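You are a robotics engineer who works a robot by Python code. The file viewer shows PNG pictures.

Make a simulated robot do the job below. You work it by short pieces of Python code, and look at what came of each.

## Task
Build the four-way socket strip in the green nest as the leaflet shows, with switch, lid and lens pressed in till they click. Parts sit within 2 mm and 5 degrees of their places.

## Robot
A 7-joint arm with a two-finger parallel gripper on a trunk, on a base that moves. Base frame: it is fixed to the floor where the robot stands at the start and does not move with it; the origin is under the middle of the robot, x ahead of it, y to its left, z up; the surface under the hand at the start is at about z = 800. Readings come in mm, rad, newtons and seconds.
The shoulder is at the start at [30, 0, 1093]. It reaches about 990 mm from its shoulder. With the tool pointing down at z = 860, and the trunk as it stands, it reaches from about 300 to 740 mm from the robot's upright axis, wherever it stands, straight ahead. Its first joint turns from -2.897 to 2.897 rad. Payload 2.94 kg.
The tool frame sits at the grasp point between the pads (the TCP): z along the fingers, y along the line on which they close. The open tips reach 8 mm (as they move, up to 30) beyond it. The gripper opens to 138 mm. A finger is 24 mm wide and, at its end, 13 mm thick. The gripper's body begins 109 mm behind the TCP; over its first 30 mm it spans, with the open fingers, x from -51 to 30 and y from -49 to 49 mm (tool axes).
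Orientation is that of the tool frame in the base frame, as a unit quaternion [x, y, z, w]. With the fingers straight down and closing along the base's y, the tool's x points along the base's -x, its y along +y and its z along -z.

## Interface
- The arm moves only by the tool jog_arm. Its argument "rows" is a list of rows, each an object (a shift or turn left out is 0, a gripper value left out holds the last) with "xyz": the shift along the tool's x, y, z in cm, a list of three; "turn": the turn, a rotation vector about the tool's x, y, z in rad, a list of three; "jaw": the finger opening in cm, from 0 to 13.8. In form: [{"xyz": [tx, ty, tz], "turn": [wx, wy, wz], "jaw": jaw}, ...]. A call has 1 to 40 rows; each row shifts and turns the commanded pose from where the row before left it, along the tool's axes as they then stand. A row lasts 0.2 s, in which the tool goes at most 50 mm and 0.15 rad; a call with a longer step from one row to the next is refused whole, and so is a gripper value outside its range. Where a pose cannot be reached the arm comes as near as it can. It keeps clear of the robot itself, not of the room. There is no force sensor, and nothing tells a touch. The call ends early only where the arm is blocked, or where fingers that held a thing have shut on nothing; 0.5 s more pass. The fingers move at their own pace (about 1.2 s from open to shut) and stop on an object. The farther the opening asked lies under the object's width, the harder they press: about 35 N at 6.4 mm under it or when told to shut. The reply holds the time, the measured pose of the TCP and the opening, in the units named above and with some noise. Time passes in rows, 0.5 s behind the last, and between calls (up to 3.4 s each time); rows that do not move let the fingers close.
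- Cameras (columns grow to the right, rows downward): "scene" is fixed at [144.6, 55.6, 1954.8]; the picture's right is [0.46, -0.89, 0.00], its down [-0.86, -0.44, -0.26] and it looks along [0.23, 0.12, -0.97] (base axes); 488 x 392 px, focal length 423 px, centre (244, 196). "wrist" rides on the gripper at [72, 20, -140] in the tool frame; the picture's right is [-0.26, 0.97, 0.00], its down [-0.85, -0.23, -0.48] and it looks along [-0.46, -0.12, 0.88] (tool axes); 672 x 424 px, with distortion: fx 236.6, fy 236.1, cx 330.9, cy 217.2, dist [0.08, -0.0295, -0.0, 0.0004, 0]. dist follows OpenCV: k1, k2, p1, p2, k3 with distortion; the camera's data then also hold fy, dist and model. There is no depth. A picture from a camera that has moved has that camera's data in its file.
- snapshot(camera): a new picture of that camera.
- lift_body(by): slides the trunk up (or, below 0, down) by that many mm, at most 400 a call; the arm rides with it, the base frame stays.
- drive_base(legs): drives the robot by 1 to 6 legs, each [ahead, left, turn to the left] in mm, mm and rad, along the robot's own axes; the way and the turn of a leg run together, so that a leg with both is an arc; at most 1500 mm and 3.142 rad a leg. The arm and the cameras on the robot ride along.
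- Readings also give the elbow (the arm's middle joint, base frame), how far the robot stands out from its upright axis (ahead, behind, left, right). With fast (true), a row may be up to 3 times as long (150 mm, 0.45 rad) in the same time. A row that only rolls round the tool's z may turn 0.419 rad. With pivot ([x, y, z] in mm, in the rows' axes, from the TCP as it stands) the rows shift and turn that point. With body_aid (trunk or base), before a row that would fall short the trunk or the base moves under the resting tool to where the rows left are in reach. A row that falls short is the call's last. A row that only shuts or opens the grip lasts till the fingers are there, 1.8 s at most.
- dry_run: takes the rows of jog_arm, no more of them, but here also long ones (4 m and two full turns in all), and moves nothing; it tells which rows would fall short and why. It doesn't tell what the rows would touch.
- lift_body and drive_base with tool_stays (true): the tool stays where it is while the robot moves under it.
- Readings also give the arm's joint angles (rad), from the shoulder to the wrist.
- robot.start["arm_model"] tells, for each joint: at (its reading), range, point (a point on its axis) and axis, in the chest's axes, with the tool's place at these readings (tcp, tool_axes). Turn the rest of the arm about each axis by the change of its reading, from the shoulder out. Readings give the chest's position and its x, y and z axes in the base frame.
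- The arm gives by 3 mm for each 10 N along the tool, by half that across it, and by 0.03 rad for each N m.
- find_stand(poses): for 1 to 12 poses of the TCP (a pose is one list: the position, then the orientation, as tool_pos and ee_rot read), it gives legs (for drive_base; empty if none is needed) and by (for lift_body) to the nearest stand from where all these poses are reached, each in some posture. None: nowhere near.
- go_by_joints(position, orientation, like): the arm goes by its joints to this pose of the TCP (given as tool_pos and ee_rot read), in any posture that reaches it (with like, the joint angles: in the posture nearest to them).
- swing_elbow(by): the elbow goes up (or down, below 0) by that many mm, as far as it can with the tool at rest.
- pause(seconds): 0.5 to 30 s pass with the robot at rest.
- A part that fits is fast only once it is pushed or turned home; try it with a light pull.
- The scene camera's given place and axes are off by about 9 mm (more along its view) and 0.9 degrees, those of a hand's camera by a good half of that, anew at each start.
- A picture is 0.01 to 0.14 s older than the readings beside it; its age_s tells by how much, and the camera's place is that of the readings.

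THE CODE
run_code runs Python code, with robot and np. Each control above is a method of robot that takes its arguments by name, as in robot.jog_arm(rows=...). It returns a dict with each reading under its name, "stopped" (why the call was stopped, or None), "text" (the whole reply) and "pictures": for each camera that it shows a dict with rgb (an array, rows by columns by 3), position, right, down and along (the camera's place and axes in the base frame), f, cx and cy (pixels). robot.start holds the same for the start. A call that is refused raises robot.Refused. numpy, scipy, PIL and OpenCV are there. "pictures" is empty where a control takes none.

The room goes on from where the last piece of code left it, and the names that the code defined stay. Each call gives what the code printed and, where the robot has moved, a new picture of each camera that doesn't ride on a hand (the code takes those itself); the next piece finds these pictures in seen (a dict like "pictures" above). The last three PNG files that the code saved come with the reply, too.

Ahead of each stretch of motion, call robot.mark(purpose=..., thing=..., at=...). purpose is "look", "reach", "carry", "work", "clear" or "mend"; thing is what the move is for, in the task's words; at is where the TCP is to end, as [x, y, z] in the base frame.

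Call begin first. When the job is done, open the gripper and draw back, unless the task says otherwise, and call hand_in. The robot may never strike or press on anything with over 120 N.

Request:
begin()

```text
The code runs in /workdir/runs/start0.
time: 0.0
tool_pos: [386.6, 91.9, 1066.5]
ee_rot: [0.0, 1.0, 0.0, 0.0]
gripper_width: 138.0
joint angles: [-0.002, 0.003, 0.253, 1.998, -0.002, 1.14, 0.255]
elbow: [65.9, 10.7, 1452.8]
trunk travel left (down, up): [-313.0, 140.0]
robot x, y, heading: [-1.2, -1.4, -0.005]
stands out: [437.0, 283.0, 283.0, 283.0]
chest position: [0.2, 0.2, 1093.0]
chest axes: [[1.0, 0.0, 0.0], [0.0, 1.0, 0.0], [0.0, 0.0, 1.0]]
at 0 s; pictures: scene
```

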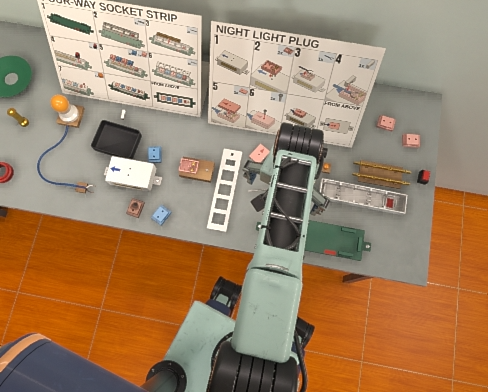

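```python
from PIL import Image
import cv2, json
print(robot.start.keys())
print(robot.start['arm_model'])
s=robot.snapshot(camera='scene'); w=robot.snapshot(camera='wrist')
print(s['text']); print(w['text'])
for r in (s,w):
    for k,p in r['pictures'].items():
        print(k,{a:b for a,b in p.items() if a!='rgb'})
S0=s['pictures']['scene'];W0=w['pictures']['wrist']
Image.fromarray(S0['rgb']).resize((488*3,392*3),Image.LANCZOS).save('s.png')
Image.fromarray(W0['rgb']).resize((672*2,424*2),Image.LANCZOS).save('w.png')
```

```text
dict_keys(['stopped', 'text', 'time', 'tool_pos', 'ee_rot', 'gripper_width', 'joint angles', 'elbow', 'trunk travel left (down, up)', 'robot x, y, heading', 'stands out', 'chest position', 'chest axes', 'pictures', 'arm_model'])
{'at': [-0.00087, 0.00401, 0.25255, 1.99893, -0.00122, 1.13883, 0.25395], 'range': [[-2.86234, 2.86234], [-1.46608, 2.05949], [-2.56563, 2.56563], [0.03491, 2.56563], [-2.86234, 2.86234], [-2.00713, 2.00713], [-3.00197, 3.00197]], 'point': [[30.0, 0.0, -140.0], [30.0, 0.0, 0.0], [30.5, 0.0, 108.0], [64.6, 8.6, 359.9], [176.9, 37.7, 344.0], [386.1, 92.0, 244.3], [386.1, 92.0, 174.3]], 'axis': [[0.0, 0.0, -1.0], [-0.001, 1.0, 0.0], [0.0041, 0.0, 1.0], [-0.2508, 0.968, 0.001], [0.879, 0.2281, -0.4188], [-0.2513, 0.9679, -0.0001], [-0.0001, -0.0001, -1.0]], 'slides': [False, False, False, False, False, False, False], 'tcp': [386.1, 91.9, -27.7], 'tool_axes': [[-1.0, 0.0, 0.0001], [0.0, 1.0, -0.0001], [-0.0001, -0.0001, -1.0]]}
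taken
taken
scene {'position': array([ 144.6,   55.6, 1954.8]), 'right': array([ 0.4559, -0.89  ,  0.    ]), 'down': array([-0.8605, -0.4408, -0.2554]), 'along': array([ 0.2273,  0.1164, -0.9668]), 'f': 422.6, 'cx': 244.0, 'cy': 196.0, 'age_s': 0.114}
wrist {'position': array([ 313.5,  112.4, 1205.5]), 'right': array([2.633e-01, 9.647e-01, 2.000e-04]), 'down': array([ 0.8485, -0.2317,  0.4758]), 'along': array([ 0.459 , -0.1251, -0.8796]), 'f': 236.6, 'cx': 330.9, 'cy': 217.2, 'fy': 236.1, 'dist': array([ 0.08  , -0.0295, -0.    ,  0.0004,  0.    ]), 'model': 'radial', 'age_s': 0.107}
at 0 s; pictures: s.png, w.png
```

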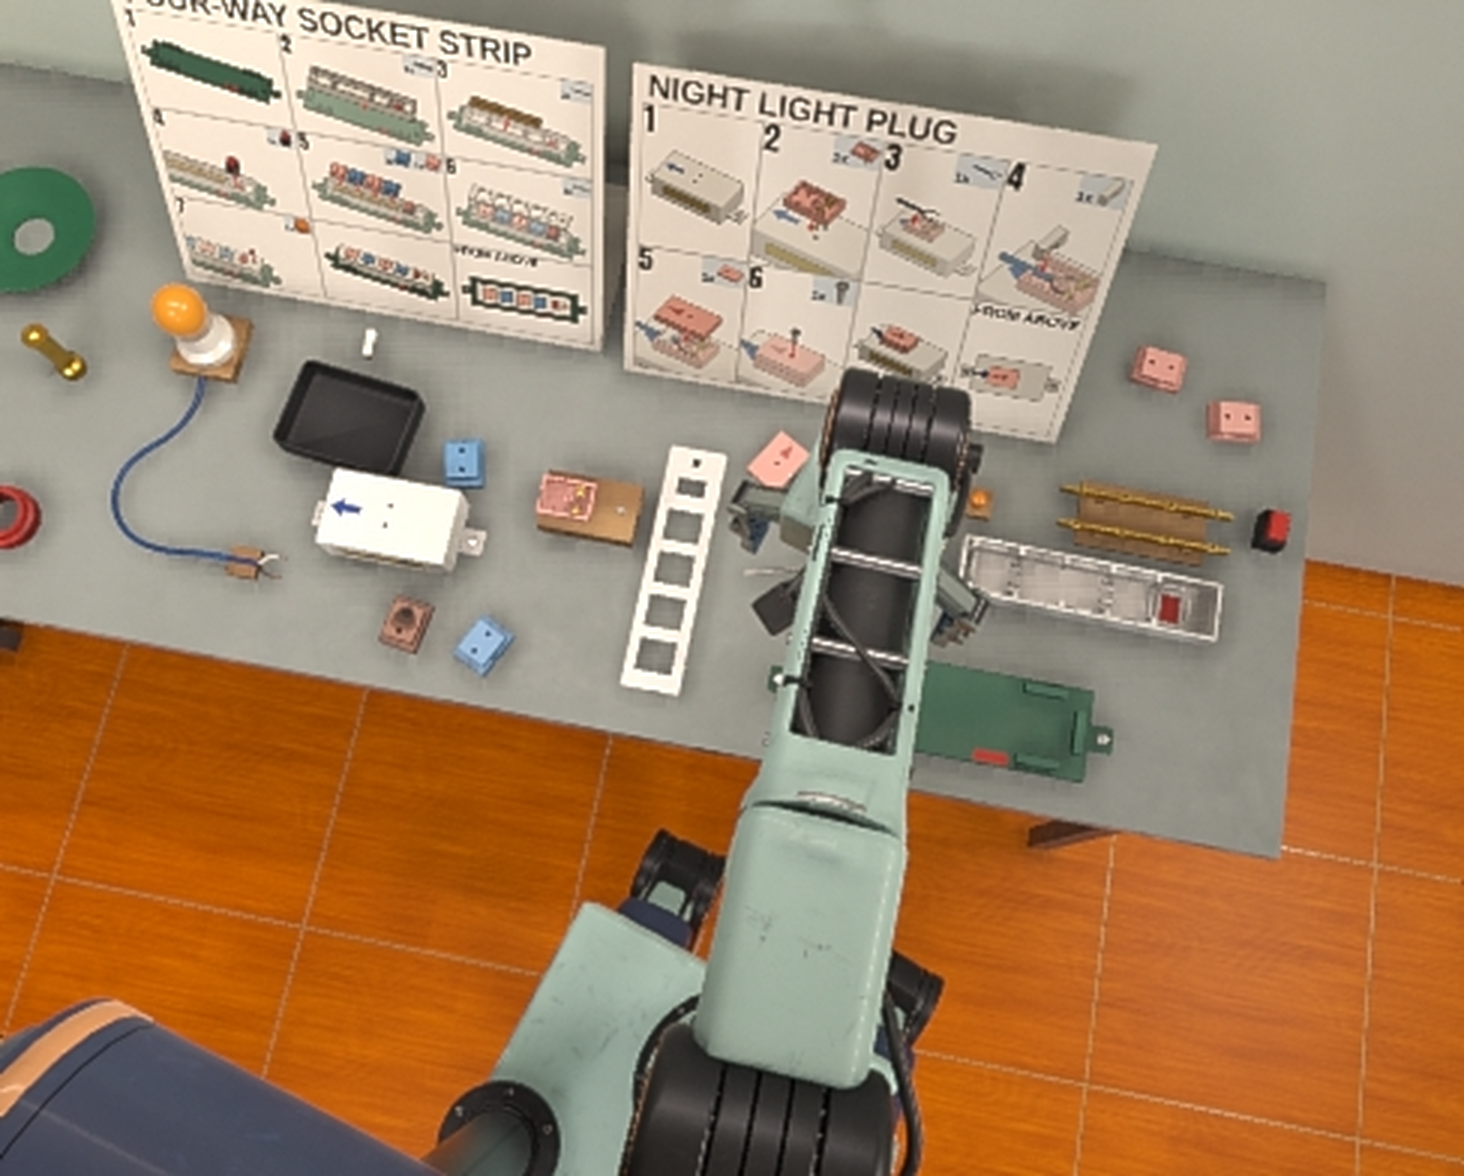

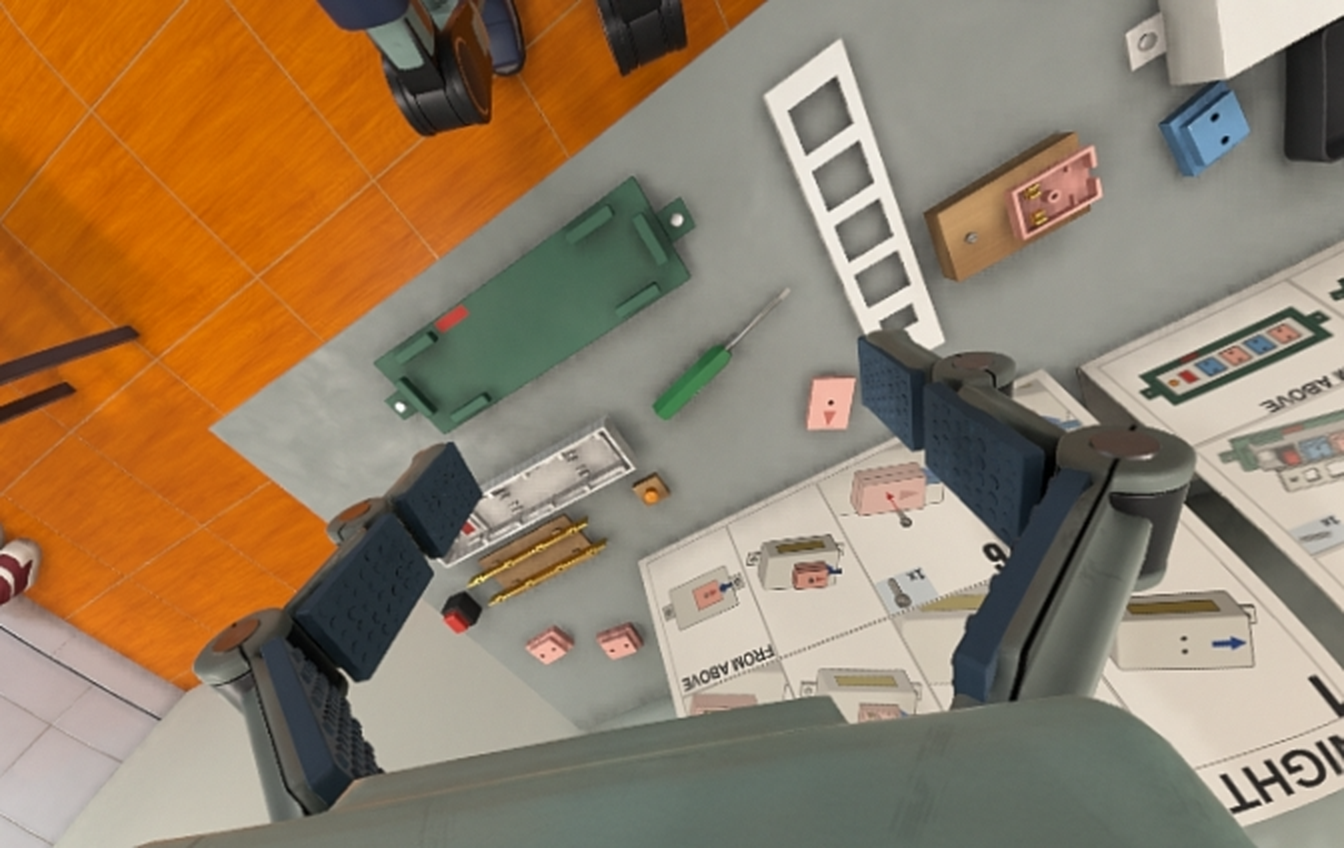

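```python
from scipy.spatial.transform import Rotation as Rot
def avg(cam,n=8):
    ims=[]
    for i in range(n):
        p=robot.snapshot(camera=cam)['pictures'][cam]; ims.append(p['rgb'].astype(float))
    p=dict(p); p['rgb']=np.clip(np.mean(ims,0),0,255).astype(np.uint8); return p
def crop(p,x0,y0,x1,y1,sc,name):
    im=Image.fromarray(p['rgb'] if isinstance(p,dict) else p).crop((x0,y0,x1,y1)).resize((int((x1-x0)*sc),int((y1-y0)*sc)),Image.LANCZOS); im.save(name)
def ray(p,u,v):
    if 'dist' in p:
        K=np.array([[p['f'],0,p['cx']],[0,p['fy'],p['cy']],[0,0,1]])
        x,y=cv2.undistortPointsIter(np.array([[[u,v]]],float),K,np.array(p['dist']),None,None,(cv2.TERM_CRITERIA_COUNT|cv2.TERM_CRITERIA_EPS,100,1e-9))[0,0]
    else: x,y=(u-p['cx'])/p['f'],(v-p['cy'])/p['f']
    d=p['right']*x+p['down']*y+p['along']; return d/np.linalg.norm(d)
def hit(p,u,v,z):
    d=ray(p,u,v); return p['position']+d*(z-p['position'][2])/d[2]
def proj(p,X):
    X=np.atleast_2d(np.array(X,float))-p['position']
    c=np.stack([X@p['right'],X@p['down'],X@p['along']],-1)
    x,y=c[:,0]/c[:,2],c[:,1]/c[:,2]
    if 'dist' in p:
        k1,k2,p1,p2,k3=p['dist']; r2=x*x+y*y; g=1+k1*r2+k2*r2*r2+k3*r2**3
        bad=(r2>4.2)|(c[:,2]<=0)
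        x,y=x*g+2*p1*x*y+p2*(r2+2*x*x), y*g+p1*(r2+2*y*y)+2*p2*x*y
        x=np.where(bad,-100,x)
    return np.stack([p['cx']+p['f']*x,p['cy']+p.get('fy',p['f'])*y],-1)
S0=avg('scene',12); W0=avg('wrist',6)
crop(S0,30,0,215,125,8,'a.png')
crop(S0,300,100,450,270,7,'b.png')
np.set_printoptions(precision=1,suppress=True)
for n,(u,v) in dict(nestR=(1103,739),nestL=(778,679),baseL=(965,565),baseR=(1218,610),sw=(1270,530),p1=(1160,368),p2=(1233,420),b1=(464,462),b2=(484,645),brown=(405,622),lid0=(650,688),lid1=(698,452),lens=(980,500),leafBL=(188,280),leafBR=(602,350),nBL=(625,368),nBR=(1058,440),tab1=(1280,857),tab2=(1325,283),tab3=(0,618),tab4=(0,62)).items():
    print(n,hit(S0,u/3,v/3,800))
for n,(u,v) in dict(nestR=(400,407),nestL=(677,219),lens=(651,494),sw=(460,612),p1=(620,640),p2=(549,645),tab1=(211,431),leafBR=(1080,368),nBR=(640,560),nBL=(1043,370)).items():
    print(n,hit(W0,u/2,v/2,800))
print(robot.snapshot(camera='scene').keys())
```

```text
nestR [ 443.6 -172.   800. ]
nestL [358.  117.1 800. ]
baseL [536.7   8.6 800. ]
baseR [ 604.9 -220.8  800. ]
sw [ 700.9 -235.9  800. ]
p1 [808.7 -79.1 800. ]
p2 [ 790.1 -163.4  800. ]
b1 [410.1 482.9 800. ]
b2 [262.  375.1 800. ]
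brown [247.4 451.9 800. ]
lid0 [296.6 218.5 800. ]
lid1 [522.5 286.2 800. ]
lens [602.4  22.6 800. ]
leafBL [451.9 828.3 800. ]
leafBR [574.5 420.6 800. ]
nBL [567.9 391.1 800. ]
nBR [693.  -19.6 800. ]
tab1 [ 418.1 -353.6  800. ]
tab2 [ 970.6 -191.7  800. ]
tab3 [ 77.8 791.4 800. ]
tab4 [ 575.3 1146.4  800. ]
nestR [ 433.4 -171.5  800. ]
nestL [345.4 115.9 800. ]
lens [590.5  25.2 800. ]
sw [ 694.2 -240.5  800. ]
p1 [794.  -72.9 800. ]
p2 [ 778.2 -161.1  800. ]
tab1 [ 411.4 -348.2  800. ]
leafBR [557.4 423.1 800. ]
nBR [674.7 -11.7 800. ]
nBL [551.  393.6 800. ]
dict_keys(['stopped', 'text', 'taken', 'pictures'])
at 0 s; pictures: a.png, b.png
```

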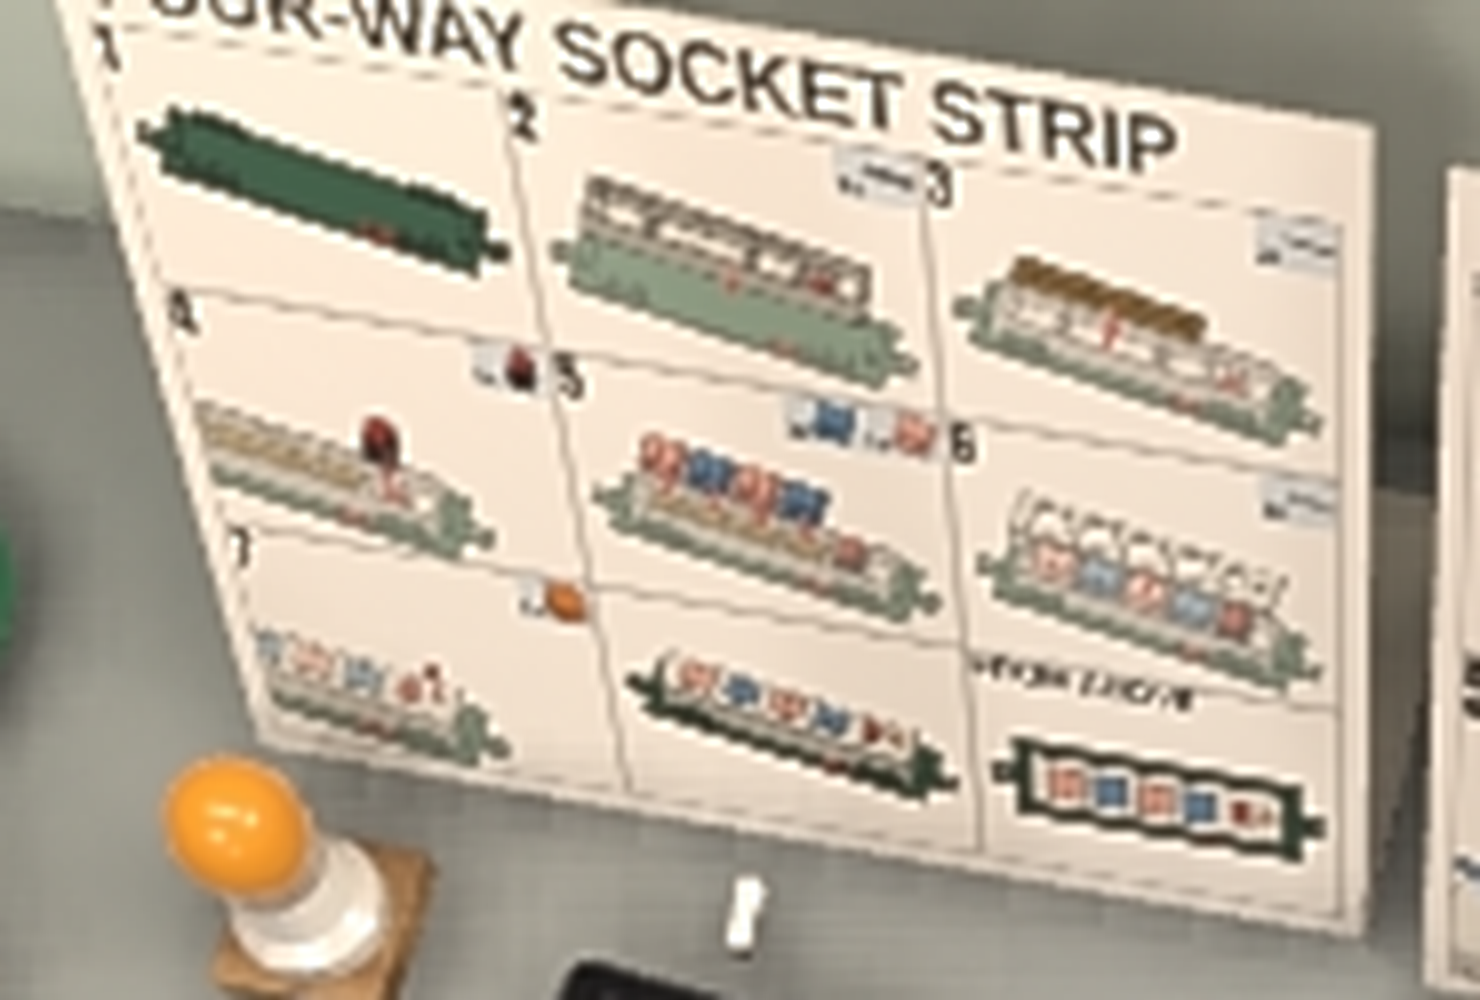

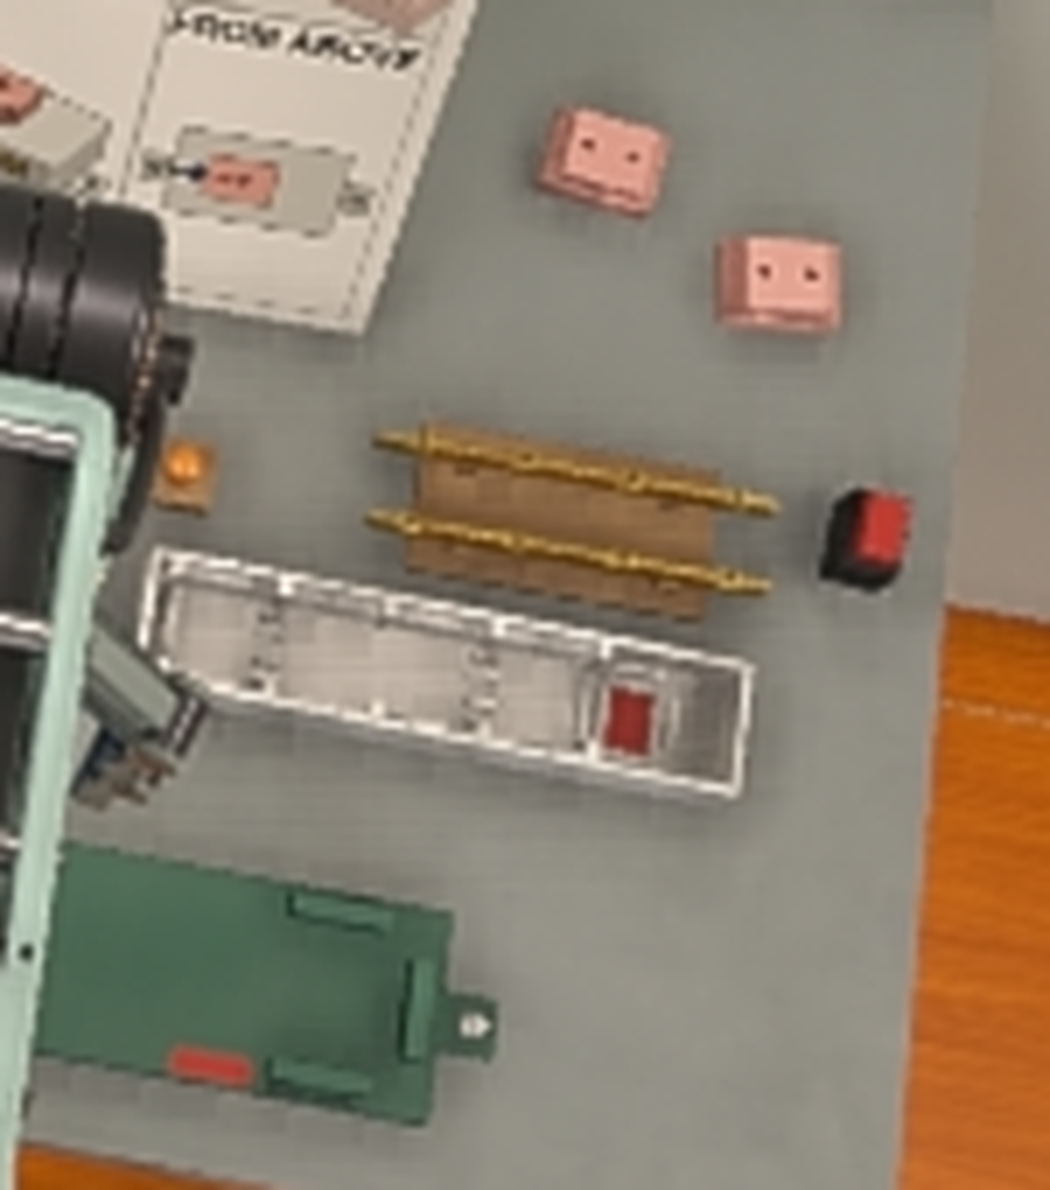

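```python
crop(W0,520,110,672,300,7,'a.png')
Image.open('a.png').rotate(180).save('a.png')
crop(W0,180,80,360,345,5,'b.png')
crop(W0,360,0,672,220,4.5,'c.png')
```

```text
at 0 s; pictures: a.png, b.png, c.png
```

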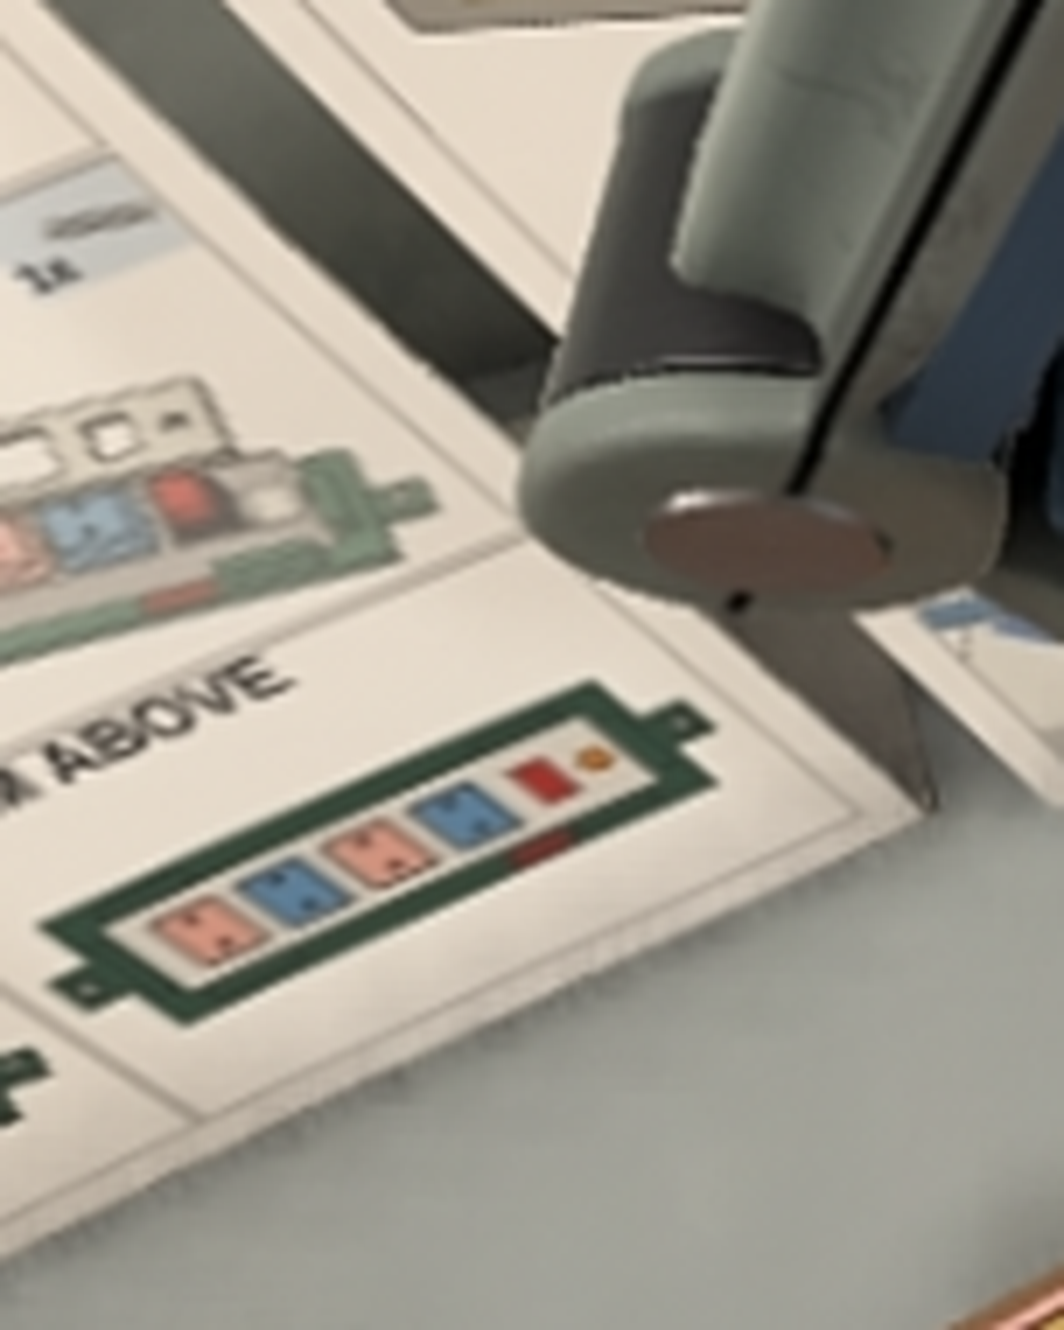

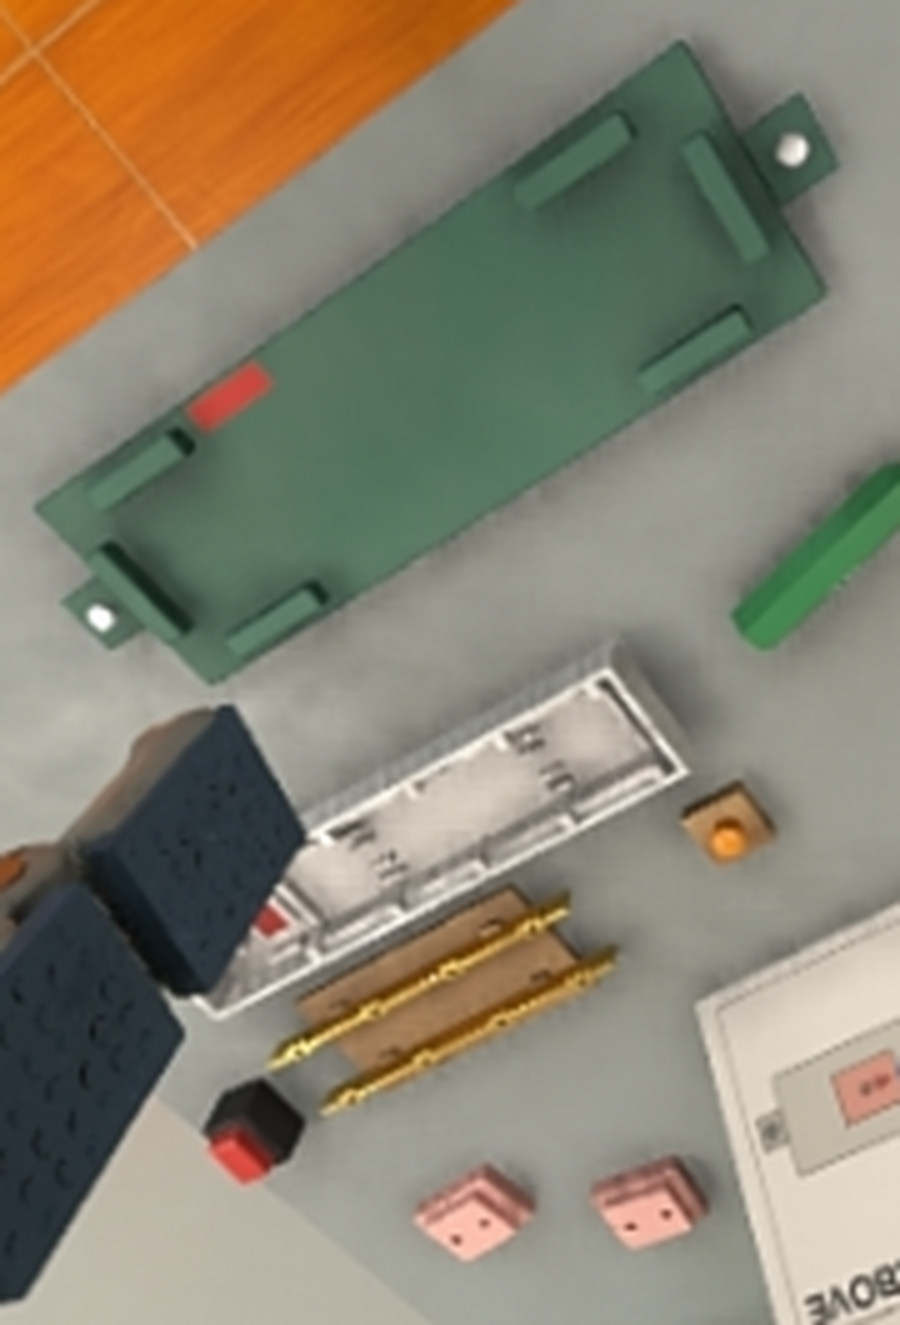

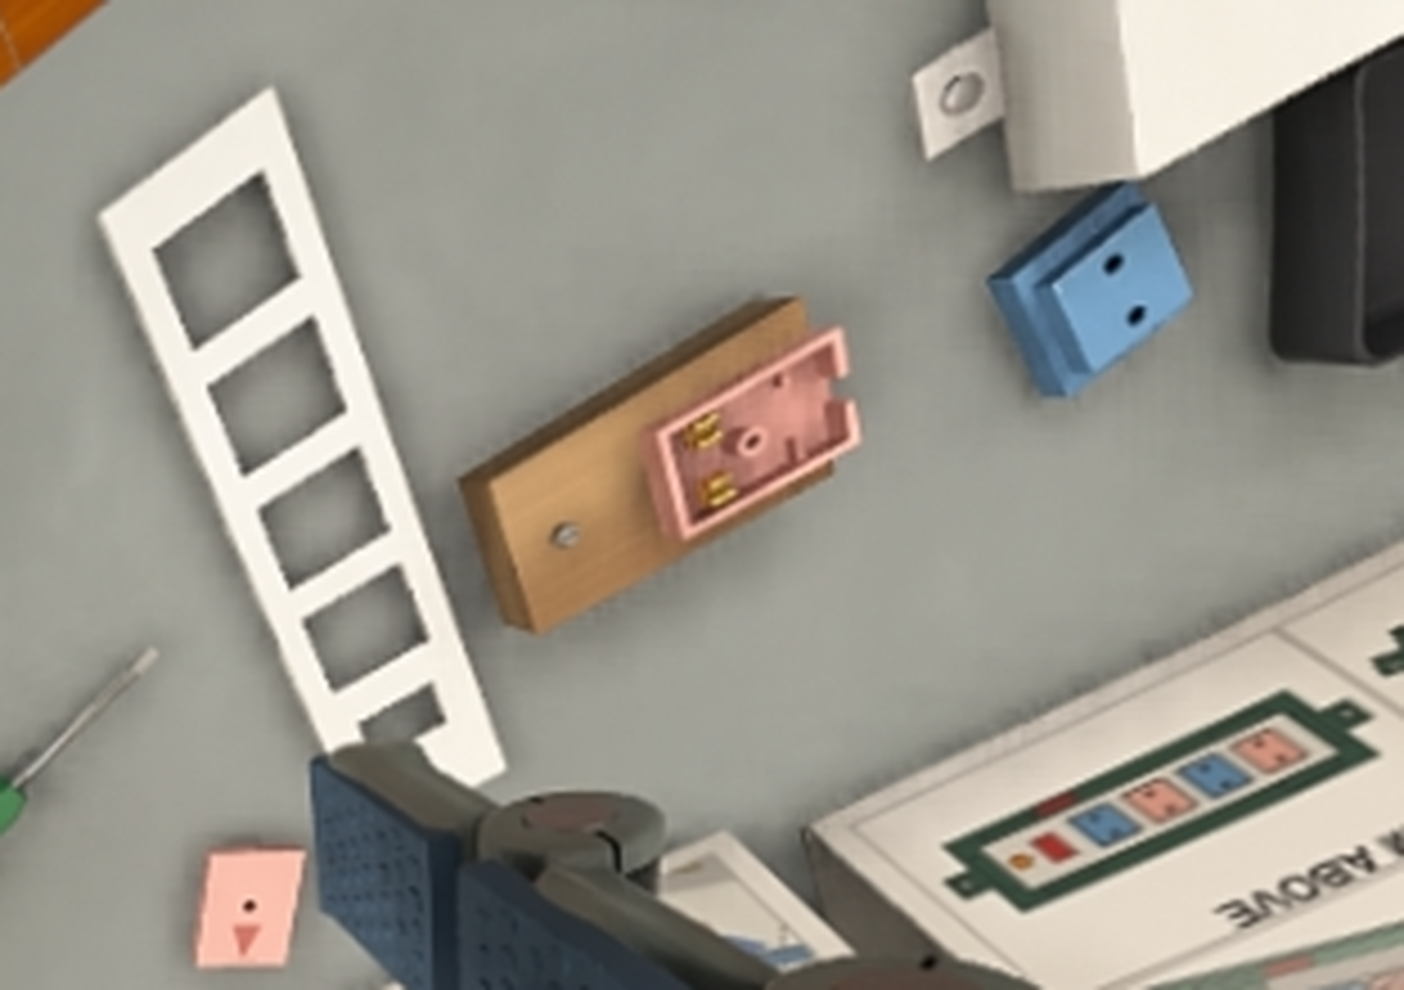

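```python
print('leg scene',hit(S0,1032/3,838/3,0))
for uv in [(135,333),(72,388),(505,70),(15,570),(440,125),(650,60)]: print(uv,hit(W0,uv[0]/2,uv[1]/2,0))
print('wheels',hit(S0,680/3,850/3,100),hit(S0,925/3,985/3,100))
np.set_printoptions(precision=4,suppress=True)
for i in range(4):
    r=robot.snapshot(camera='wrist');p=r['pictures']['wrist'];print(p['position'],p['right'],p['along'],r['taken'])
def Ryaw(a):
    # tool down, tool y at heading a (deg)
    a=np.radians(a); y=np.array([np.cos(a),np.sin(a),0]); z=np.array([0,0,-1.]); return np.stack([np.cross(y,z),y,z],1)
def Q(a): return list(Rot.from_matrix(Ryaw(a)).as_quat())
poses=[[785,-70,840]+Q(107),[770,-158,840]+Q(115),[685,-235,840]+Q(17),[402,480,840]+Q(27),[255,375,840]+Q(0),[365,55,840]+Q(17),[390,-28,840]+Q(17),[390,-28,930]+Q(17),[420,-125,840]+Q(17),[785,-70,920]+Q(107)]
print(robot.find_stand(poses=poses))
print([m for m in dir(robot) if not m.startswith('_')])
crop(W0,130,0,400,100,5,'a.png')
```

```text
leg scene [ 462.7 -292.5    0. ]
(135, 333) [  322.3 -1243.6     0. ]
(72, 388) [  402.3 -1512.4     0. ]
(505, 70) [  64.2 -142.7    0. ]
(15, 570) [  873.1 -2215.9     0. ]
(440, 125) [ 113.2 -311.4    0. ]
(650, 60) [123.2 140.2   0. ]
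wheels [200.6 168.  100. ] [ 192.9 -222.8  100. ]
[ 313.5  112.4 1205.5] [0.2633 0.9647 0.0002] [ 0.459  -0.1251 -0.8796] 
[ 313.5  112.4 1205.5] [0.2633 0.9647 0.0002] [ 0.459  -0.1251 -0.8796] 
[ 313.5  112.4 1205.5] [0.2633 0.9647 0.0002] [ 0.459  -0.1251 -0.8796] 
[ 313.5  112.4 1205.5] [0.2633 0.9647 0.0002] [ 0.459  -0.1251 -0.8796] 
{'stopped': None, 'text': 'legs: [[150.0, -150.0, 0.0], [0.0, 0.0, 0.262]]\nby: -100.0', 'legs': [[150.0, -150.0, 0.0], [0.0, 0.0, 0.262]], 'by': -100.0, 'pictures': {}}
['Refused', 'start']
at 0 s; pictures: scene, a.png
```

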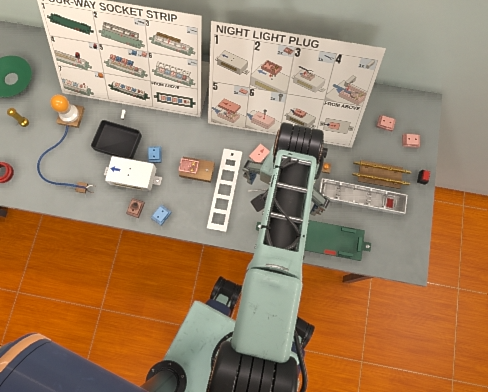

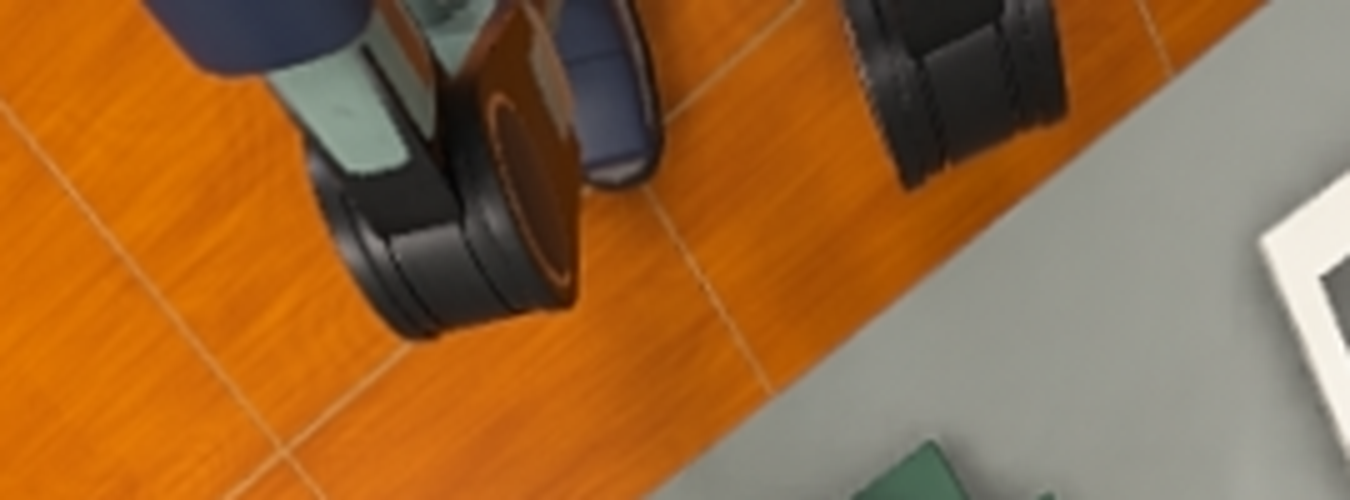

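```python
np.set_printoptions(precision=2,suppress=True)
P0=np.array([386.1,91.9,1065.3]); R0=Ryaw(90)
def row_between(p0,Ra,p1,Rb):
    return {'xyz':list((Ra.T@(np.array(p1)-p0))/10),'turn':list(Rot.from_matrix(Ra.T@Rb).as_rotvec())}
for off in [(70,-125),(90,-120)]:
  print('stand',off)
  for p,a in [([785,-70,840],107),([770,-158,840],115),([402,480,840],27),([255,375,840],0),([365,55,840],17),([390,-28,840],17),([390,-28,930],17),([785,-70,920],107)]:
    q=np.array(p,float); q[:2]-=off
    r=robot.dry_run(rows=[row_between(P0,R0,q,Ryaw(a))]); print(p,round(np.hypot(*q[:2])),r['text'][:400])
```

```text
stand (70, -125)
[785, -70, 840] 717 every row is in reach
[770, -158, 840] 701 every row is in reach
[402, 480, 840] 690 every row is in reach
[255, 375, 840] 533 every row is in reach
[365, 55, 840] 346 every row is in reach
[390, -28, 840] 334 every row is in reach
[390, -28, 930] 334 every row is in reach
[785, -70, 920] 717 every row is in reach
stand (90, -120)
[785, -70, 840] 697 every row is in reach
[770, -158, 840] 681 every row is in reach
[402, 480, 840] 676 every row is in reach
[255, 375, 840] 522 every row is in reach
[365, 55, 840] 326 every row is in reach
[390, -28, 840] 314 every row is in reach
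[390, -28, 930] 314 every row is in reach
[785, -70, 920] 697 every row is in reach
at 0 s; pictures: scene
```

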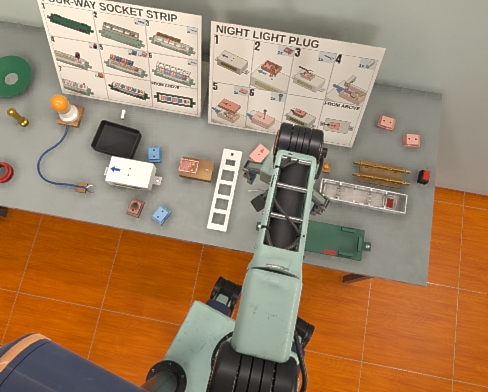

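```python
import pickle
V={}   # wrist views
def look(name,n=4):
    p=avg('wrist',n); p['last']=dict((k,v) for k,v in LAST.items() if k!='pictures'); p['cmd']=(CMD['p'].copy(),CMD['R'].copy(),CMD['jaw']); V[name]=p
    pickle.dump(V,open('V.pkl','wb')); return p
LAST=robot.start; CMD={'p':P0.copy(),'R':R0.copy(),'jaw':138}
look('v0')
robot.mark(purpose='reach',thing='socket strip housing',at=[466,-33,1065])
LAST=robot.drive_base(legs=[[80,-125,0]])
print(LAST['text'])
CMD['p']=np.array(LAST['tool_pos']);CMD['R']=Rot.from_quat(LAST['ee_rot']).as_matrix()
p=look('v1'); S1=avg('scene',8)
print(S1['position'],p['position'])
crop(p,0,0,672,424,2,'w.png')
```

```text
time: 1.9
tool_pos: [467.4, -34.4, 1065.5]
ee_rot: [0.001, 1.0, 0.0, 0.0]
gripper_width: 138.0
joint angles: [-0.002, 0.003, 0.253, 1.998, -0.002, 1.14, 0.255]
elbow: [144.4, -116.2, 1452.9]
trunk travel left (down, up): [-313.0, 140.0]
robot x, y, heading: [81.9, -127.5, -0.003]
stands out: [437.0, 283.0, 283.0, 283.0]
chest position: [80.7, -125.3, 1092.9]
chest axes: [[1.0, -0.0015, -0.0001], [0.0015, 1.0, 0.0002], [0.0001, -0.0002, 1.0]]
[ 144.6   55.6 1954.8] [ 393.9  -13.5 1205.4]
at 2 s; pictures: scene, w.png
```

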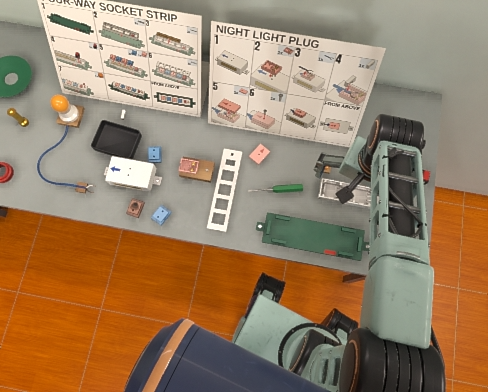

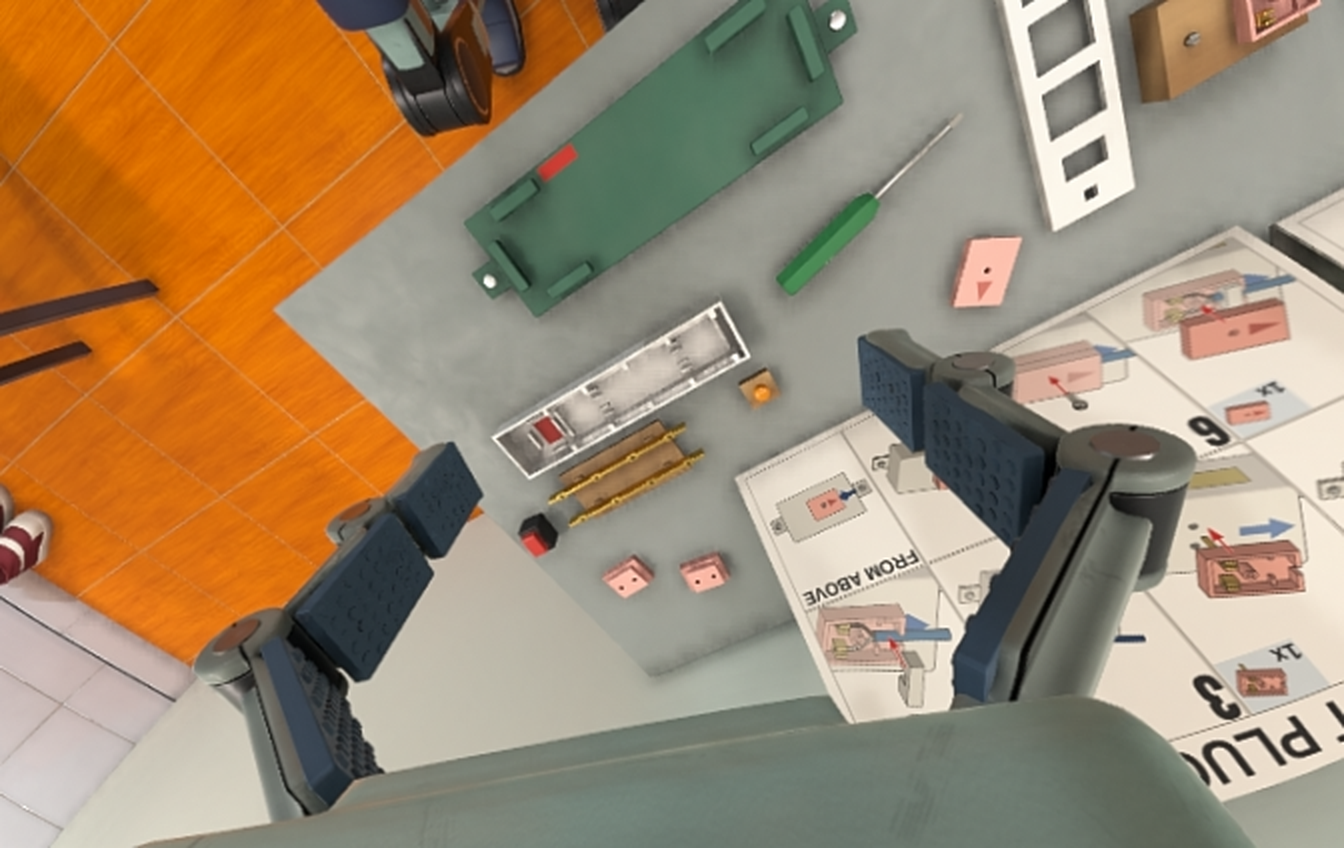

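```python
from scipy.spatial.transform import Slerp
from scipy.ndimage import gaussian_filter1d
def tri(obs):
    A=np.zeros((3,3));b=np.zeros(3)
    for p,u,v in obs:
        d=ray(p,u,v);M=np.eye(3)-np.outer(d,d);A+=M;b+=M@p['position']
    X=np.linalg.solve(A,b); return X,np.array([np.linalg.norm(proj(p,X)[0]-(u,v)) for p,u,v in obs])
h=lambda x:x/2-0.25
for n,a,b in [('boltR',(400,407),(489,281)),('boltL',(677,219),(837,19)),('tab',(211,431),(275,310)),('hFL',(635,468),(750,357)),('hNL',(606,427),(720,303)),('leaf',(640,560),(735,478))]:
    print(n,*tri([(V['v0'],h(a[0]),h(a[1])),(V['v1'],h(b[0]),h(b[1]))]))
for uv in [(720,303),(750,357),(529,477),(493,437)]: print(hit(V['v1'],h(uv[0]),h(uv[1]),825))
def plan(wps,vmax=42,wmax=0.135,blend=12,minrows=2):
    # wps: list of (pos, yaw or R or None, jaw or None)
    ps=[CMD['p'].copy()];Rs=[CMD['R'].copy()];js=[CMD['jaw']]
    for p,a,j in wps:
        ps.append(np.array(p,float)); Rs.append(Rs[-1] if a is None else (Ryaw(a) if np.isscalar(a) else a)); js.append(js[-1] if j is None else j)
    rv=[np.zeros(3)]
    seg=[]
    for i in range(len(ps)-1):
        ang=np.linalg.norm(Rot.from_matrix(Rs[i].T@Rs[i+1]).as_rotvec())
        seg.append(max(np.linalg.norm(ps[i+1]-ps[i]),ang/wmax*vmax,abs(js[i+1]-js[i])/23*vmax*0.6,0.05))
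    s=np.r_[0,np.cumsum(seg)];L=s[-1];ss=np.linspace(0,L,1200)
    Pd=np.stack([np.interp(ss,s,[p[k] for p in ps]) for k in range(3)]+[ss],1)
    if len(wps)>1 and blend>0:
        sg=blend/(L/1199);pad=min(1199,int(4*sg)+1)
        E=np.vstack([2*Pd[0]-Pd[pad:0:-1],Pd,2*Pd[-1]-Pd[-2:-pad-2:-1]]);Pd=gaussian_filter1d(E,sg,axis=0,mode='nearest')[pad:-pad]
        Pd[0,:3]=ps[0];Pd[-1,:3]=ps[-1]
    N=minrows
    while True:
        k=np.arange(N);wt=np.minimum(1,np.minimum((k+0.8)/2.5,(N-1-k+0.6)/3.0))
        if L*wt.max()/wt.sum()<=vmax*wt.max():break
        N+=1
    u=np.cumsum(wt)/wt.sum()*L;u[-1]=L
    sl=Slerp(s,Rot.from_matrix(Rs));rows=[];pp,Rp=ps[0],Rs[0];pts=[]
    for x in u:
        p=np.array([np.interp(x,ss,Pd[:,k]) for k in range(3)]);R=sl(min(x,L)).as_matrix();r=row_between(pp,Rp,p,R)
        if len(set(js))>1: r['jaw']=float(np.interp(x,s,js))/10
        rows.append(r);pts.append(p);pp,Rp=p,R
    # jaw orders: skip steps under 4 mm
    if len(set(js))>1:
        for r,x in zip(rows,u):
            i=min(np.searchsorted(s,x,side='left'),len(js)-1); r['jaw']=js[i]/10
    return rows,ps[-1],Rs[-1],js[-1],np.array(pts)
LOG=[]
def rep(r):
    global LAST
    LAST=r
    Rm=Rot.from_quat(r['ee_rot']).as_matrix()
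    LOG.append((CMD['p'].copy(),CMD['R'].copy(),CMD['jaw'],{k:v for k,v in r.items() if k!='pictures'}))
    print('t',r['time'],'stopped',r['stopped'],'pos',r['tool_pos'],'err',np.array(r['tool_pos'])-CMD['p'],'roterr(deg)',np.degrees(Rot.from_matrix(Rm@CMD['R'].T).as_rotvec()),'w',r['gripper_width'],'chest',r['chest position'],'q',r['joint angles'])
    if r['stopped']: print(r['text'])
def go(wps,**kw):
    rows,p,R,j,pts=plan(wps,**kw)
    assert len(rows)<=40,len(rows)
    d=robot.dry_run(rows=rows)
    if 'every row is in reach' not in d['text']: print(d['text']); raise RuntimeError('reach')
    r=robot.jog_arm(rows=rows); CMD.update(p=p,R=R,jaw=j); rep(r)
    if r['stopped']: raise RuntimeError('stopped')
    return r
def jaw(j):
    r=robot.jog_arm(rows=[{'jaw':j/10}]); CMD['jaw']=j; rep(r); return r
rows,*_,pts=plan([([510,-65,975],40,75)]);print(len(rows),pts)
```

```text
boltR [ 429.76 -166.46  808.19] [0.5  0.57]
boltL [343.75 115.07 805.36] [0.66 0.82]
tab [ 408.72 -342.33  805.99] [0.71 0.82]
hFL [541.53  22.92 821.56] [0.16 0.18]
hNL [492.91   8.61 817.57] [0.8  0.91]
leaf [674.72 -12.65 798.37] [0.22 0.24]
[489.79   7.41 825.  ]
[539.95  22.45 825.  ]
[ 602.77 -202.39  825.  ]
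[ 553.76 -216.52  825.  ]
9 [[ 469.45  -35.87 1061.14]
 [ 474.07  -39.19 1051.33]
 [ 480.49  -43.8  1037.7 ]
 [ 486.9   -48.41 1024.07]
 [ 493.32  -53.02 1010.44]
 [ 499.73  -57.63  996.81]
 [ 505.3   -61.62  984.99]
 [ 508.72  -64.08  977.73]
 [ 510.    -65.    975.  ]]
at 2 s; pictures: none, as the robot has not moved
```

```python
CMD['p']=np.array([466.6,-33.4,1065.4]);CMD['R']=Ryaw(90.05)
robot.mark(purpose='reach',thing='socket strip housing',at=[546,-97,835])
go([([520,-75,950],16,80)])
p=look('v2');print(p['position'])
crop(p,0,0,672,424,2.2,'w.png')
```

```text
t 4.6 stopped None pos [521.1, -73.4, 949.6] err [ 1.1  1.6 -0.4] roterr(deg) [-0.11  0.23 -0.06] w 80.2 chest [80.9, -125.6, 1092.9] q [-0.047, 0.276, 0.091, 2.025, -0.033, 0.845, 1.447]
[ 521.8    1.7 1090.2]
at 5 s; pictures: scene, w.png
```

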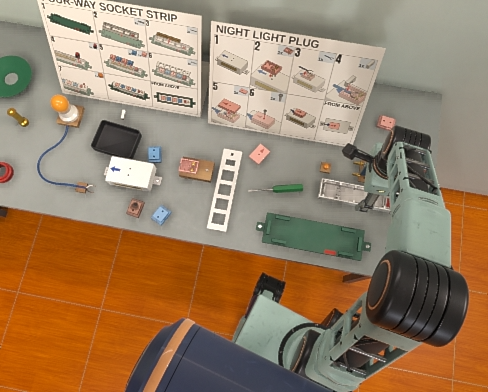

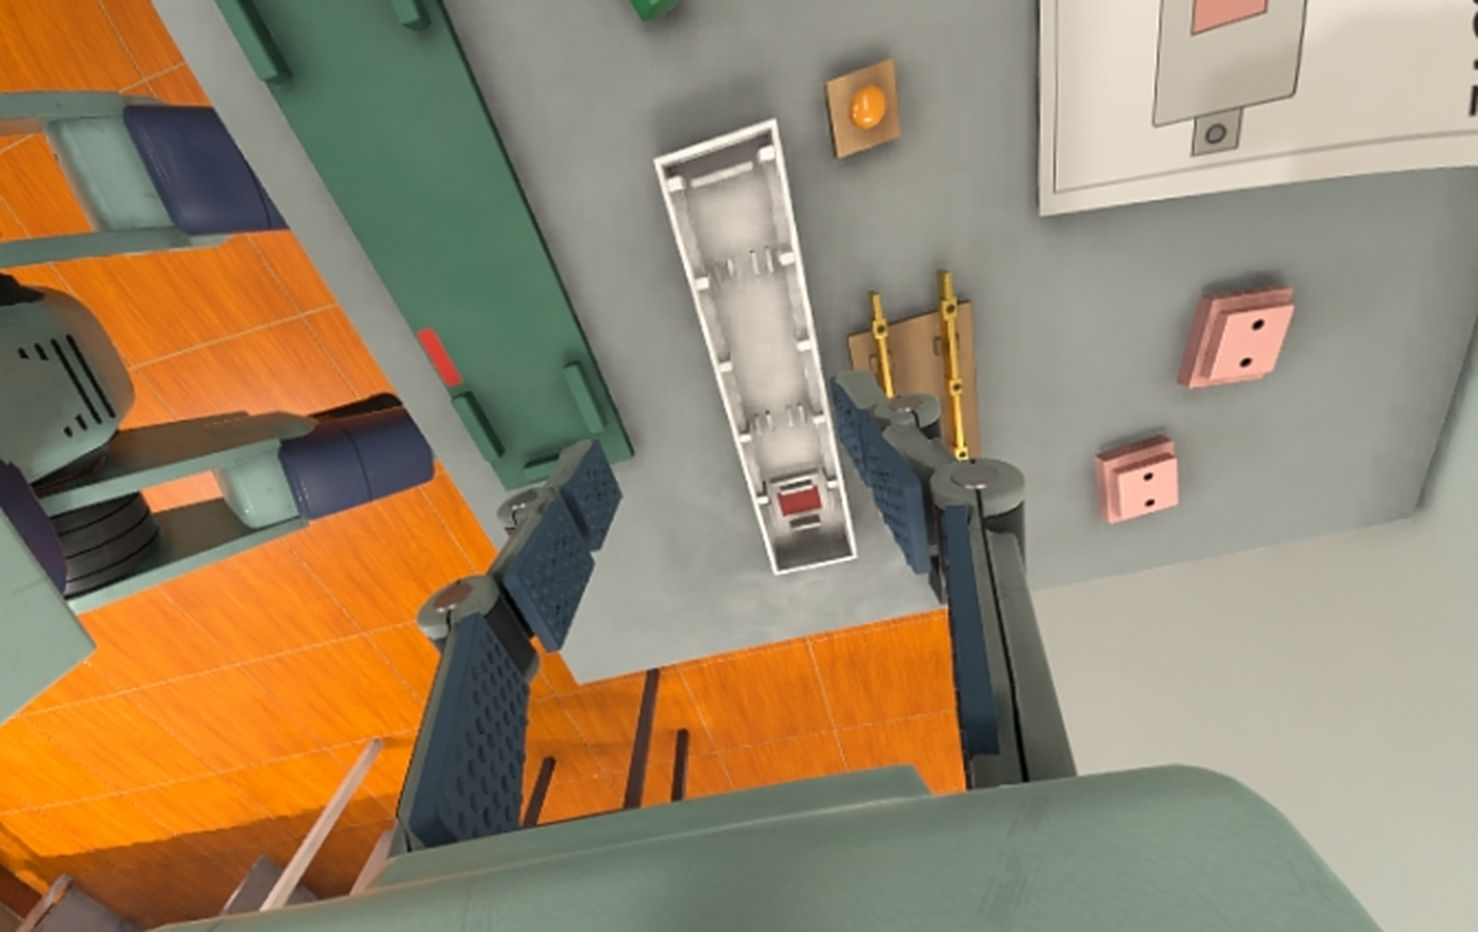

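```python
from PIL import ImageDraw
def zoom(p,x0,y0,x1,y1,sc,name=None,segs=None,pts=None,step=10,gamma=1):
    rgb=p['rgb']
    if gamma!=1: rgb=(255*(rgb/255.)**gamma).astype(np.uint8)
    im=Image.fromarray(rgb).crop((x0,y0,x1,y1)).resize((int((x1-x0)*sc),int((y1-y0)*sc)),Image.BICUBIC);d=ImageDraw.Draw(im)
    f=lambda u,v:((u-x0+.5)*sc,(v-y0+.5)*sc)
    for u in range((x0//step+1)*step,x1,step):
        X=f(u,0)[0];d.line([X,0,X,8],fill='yellow');d.text((X-8,9),str(u),fill='yellow')
        for v in range((y0//step+1)*step,y1,step):
            X,Y=f(u,v);d.rectangle([X-.5,Y-.5,X+.5,Y+.5],fill='cyan')
    for v in range((y0//step+1)*step,y1,step):
        Y=f(0,v)[1];d.line([0,Y,8,Y],fill='yellow');d.text((10,Y-5),str(v),fill='yellow')
    for s in segs or []:
        uv=proj(p,np.linspace(s[0],s[1],12)); d.line([f(*q) for q in uv],fill='magenta',width=1)
    for q in (pts if pts is not None else []):
        X,Y=f(*q);d.ellipse([X-1.5,Y-1.5,X+1.5,Y+1.5],fill='red')
    if name: im.save(name)
    return im
zoom(V['v2'],285,15,425,145,9,'a.png',gamma=1.6);zoom(V['v2'],310,140,450,270,9,'b.png',gamma=1.6);zoom(V['v2'],460,85,610,245,7,'c.png')
```

```text
at 5 s; pictures: a.png, b.png, c.png
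```

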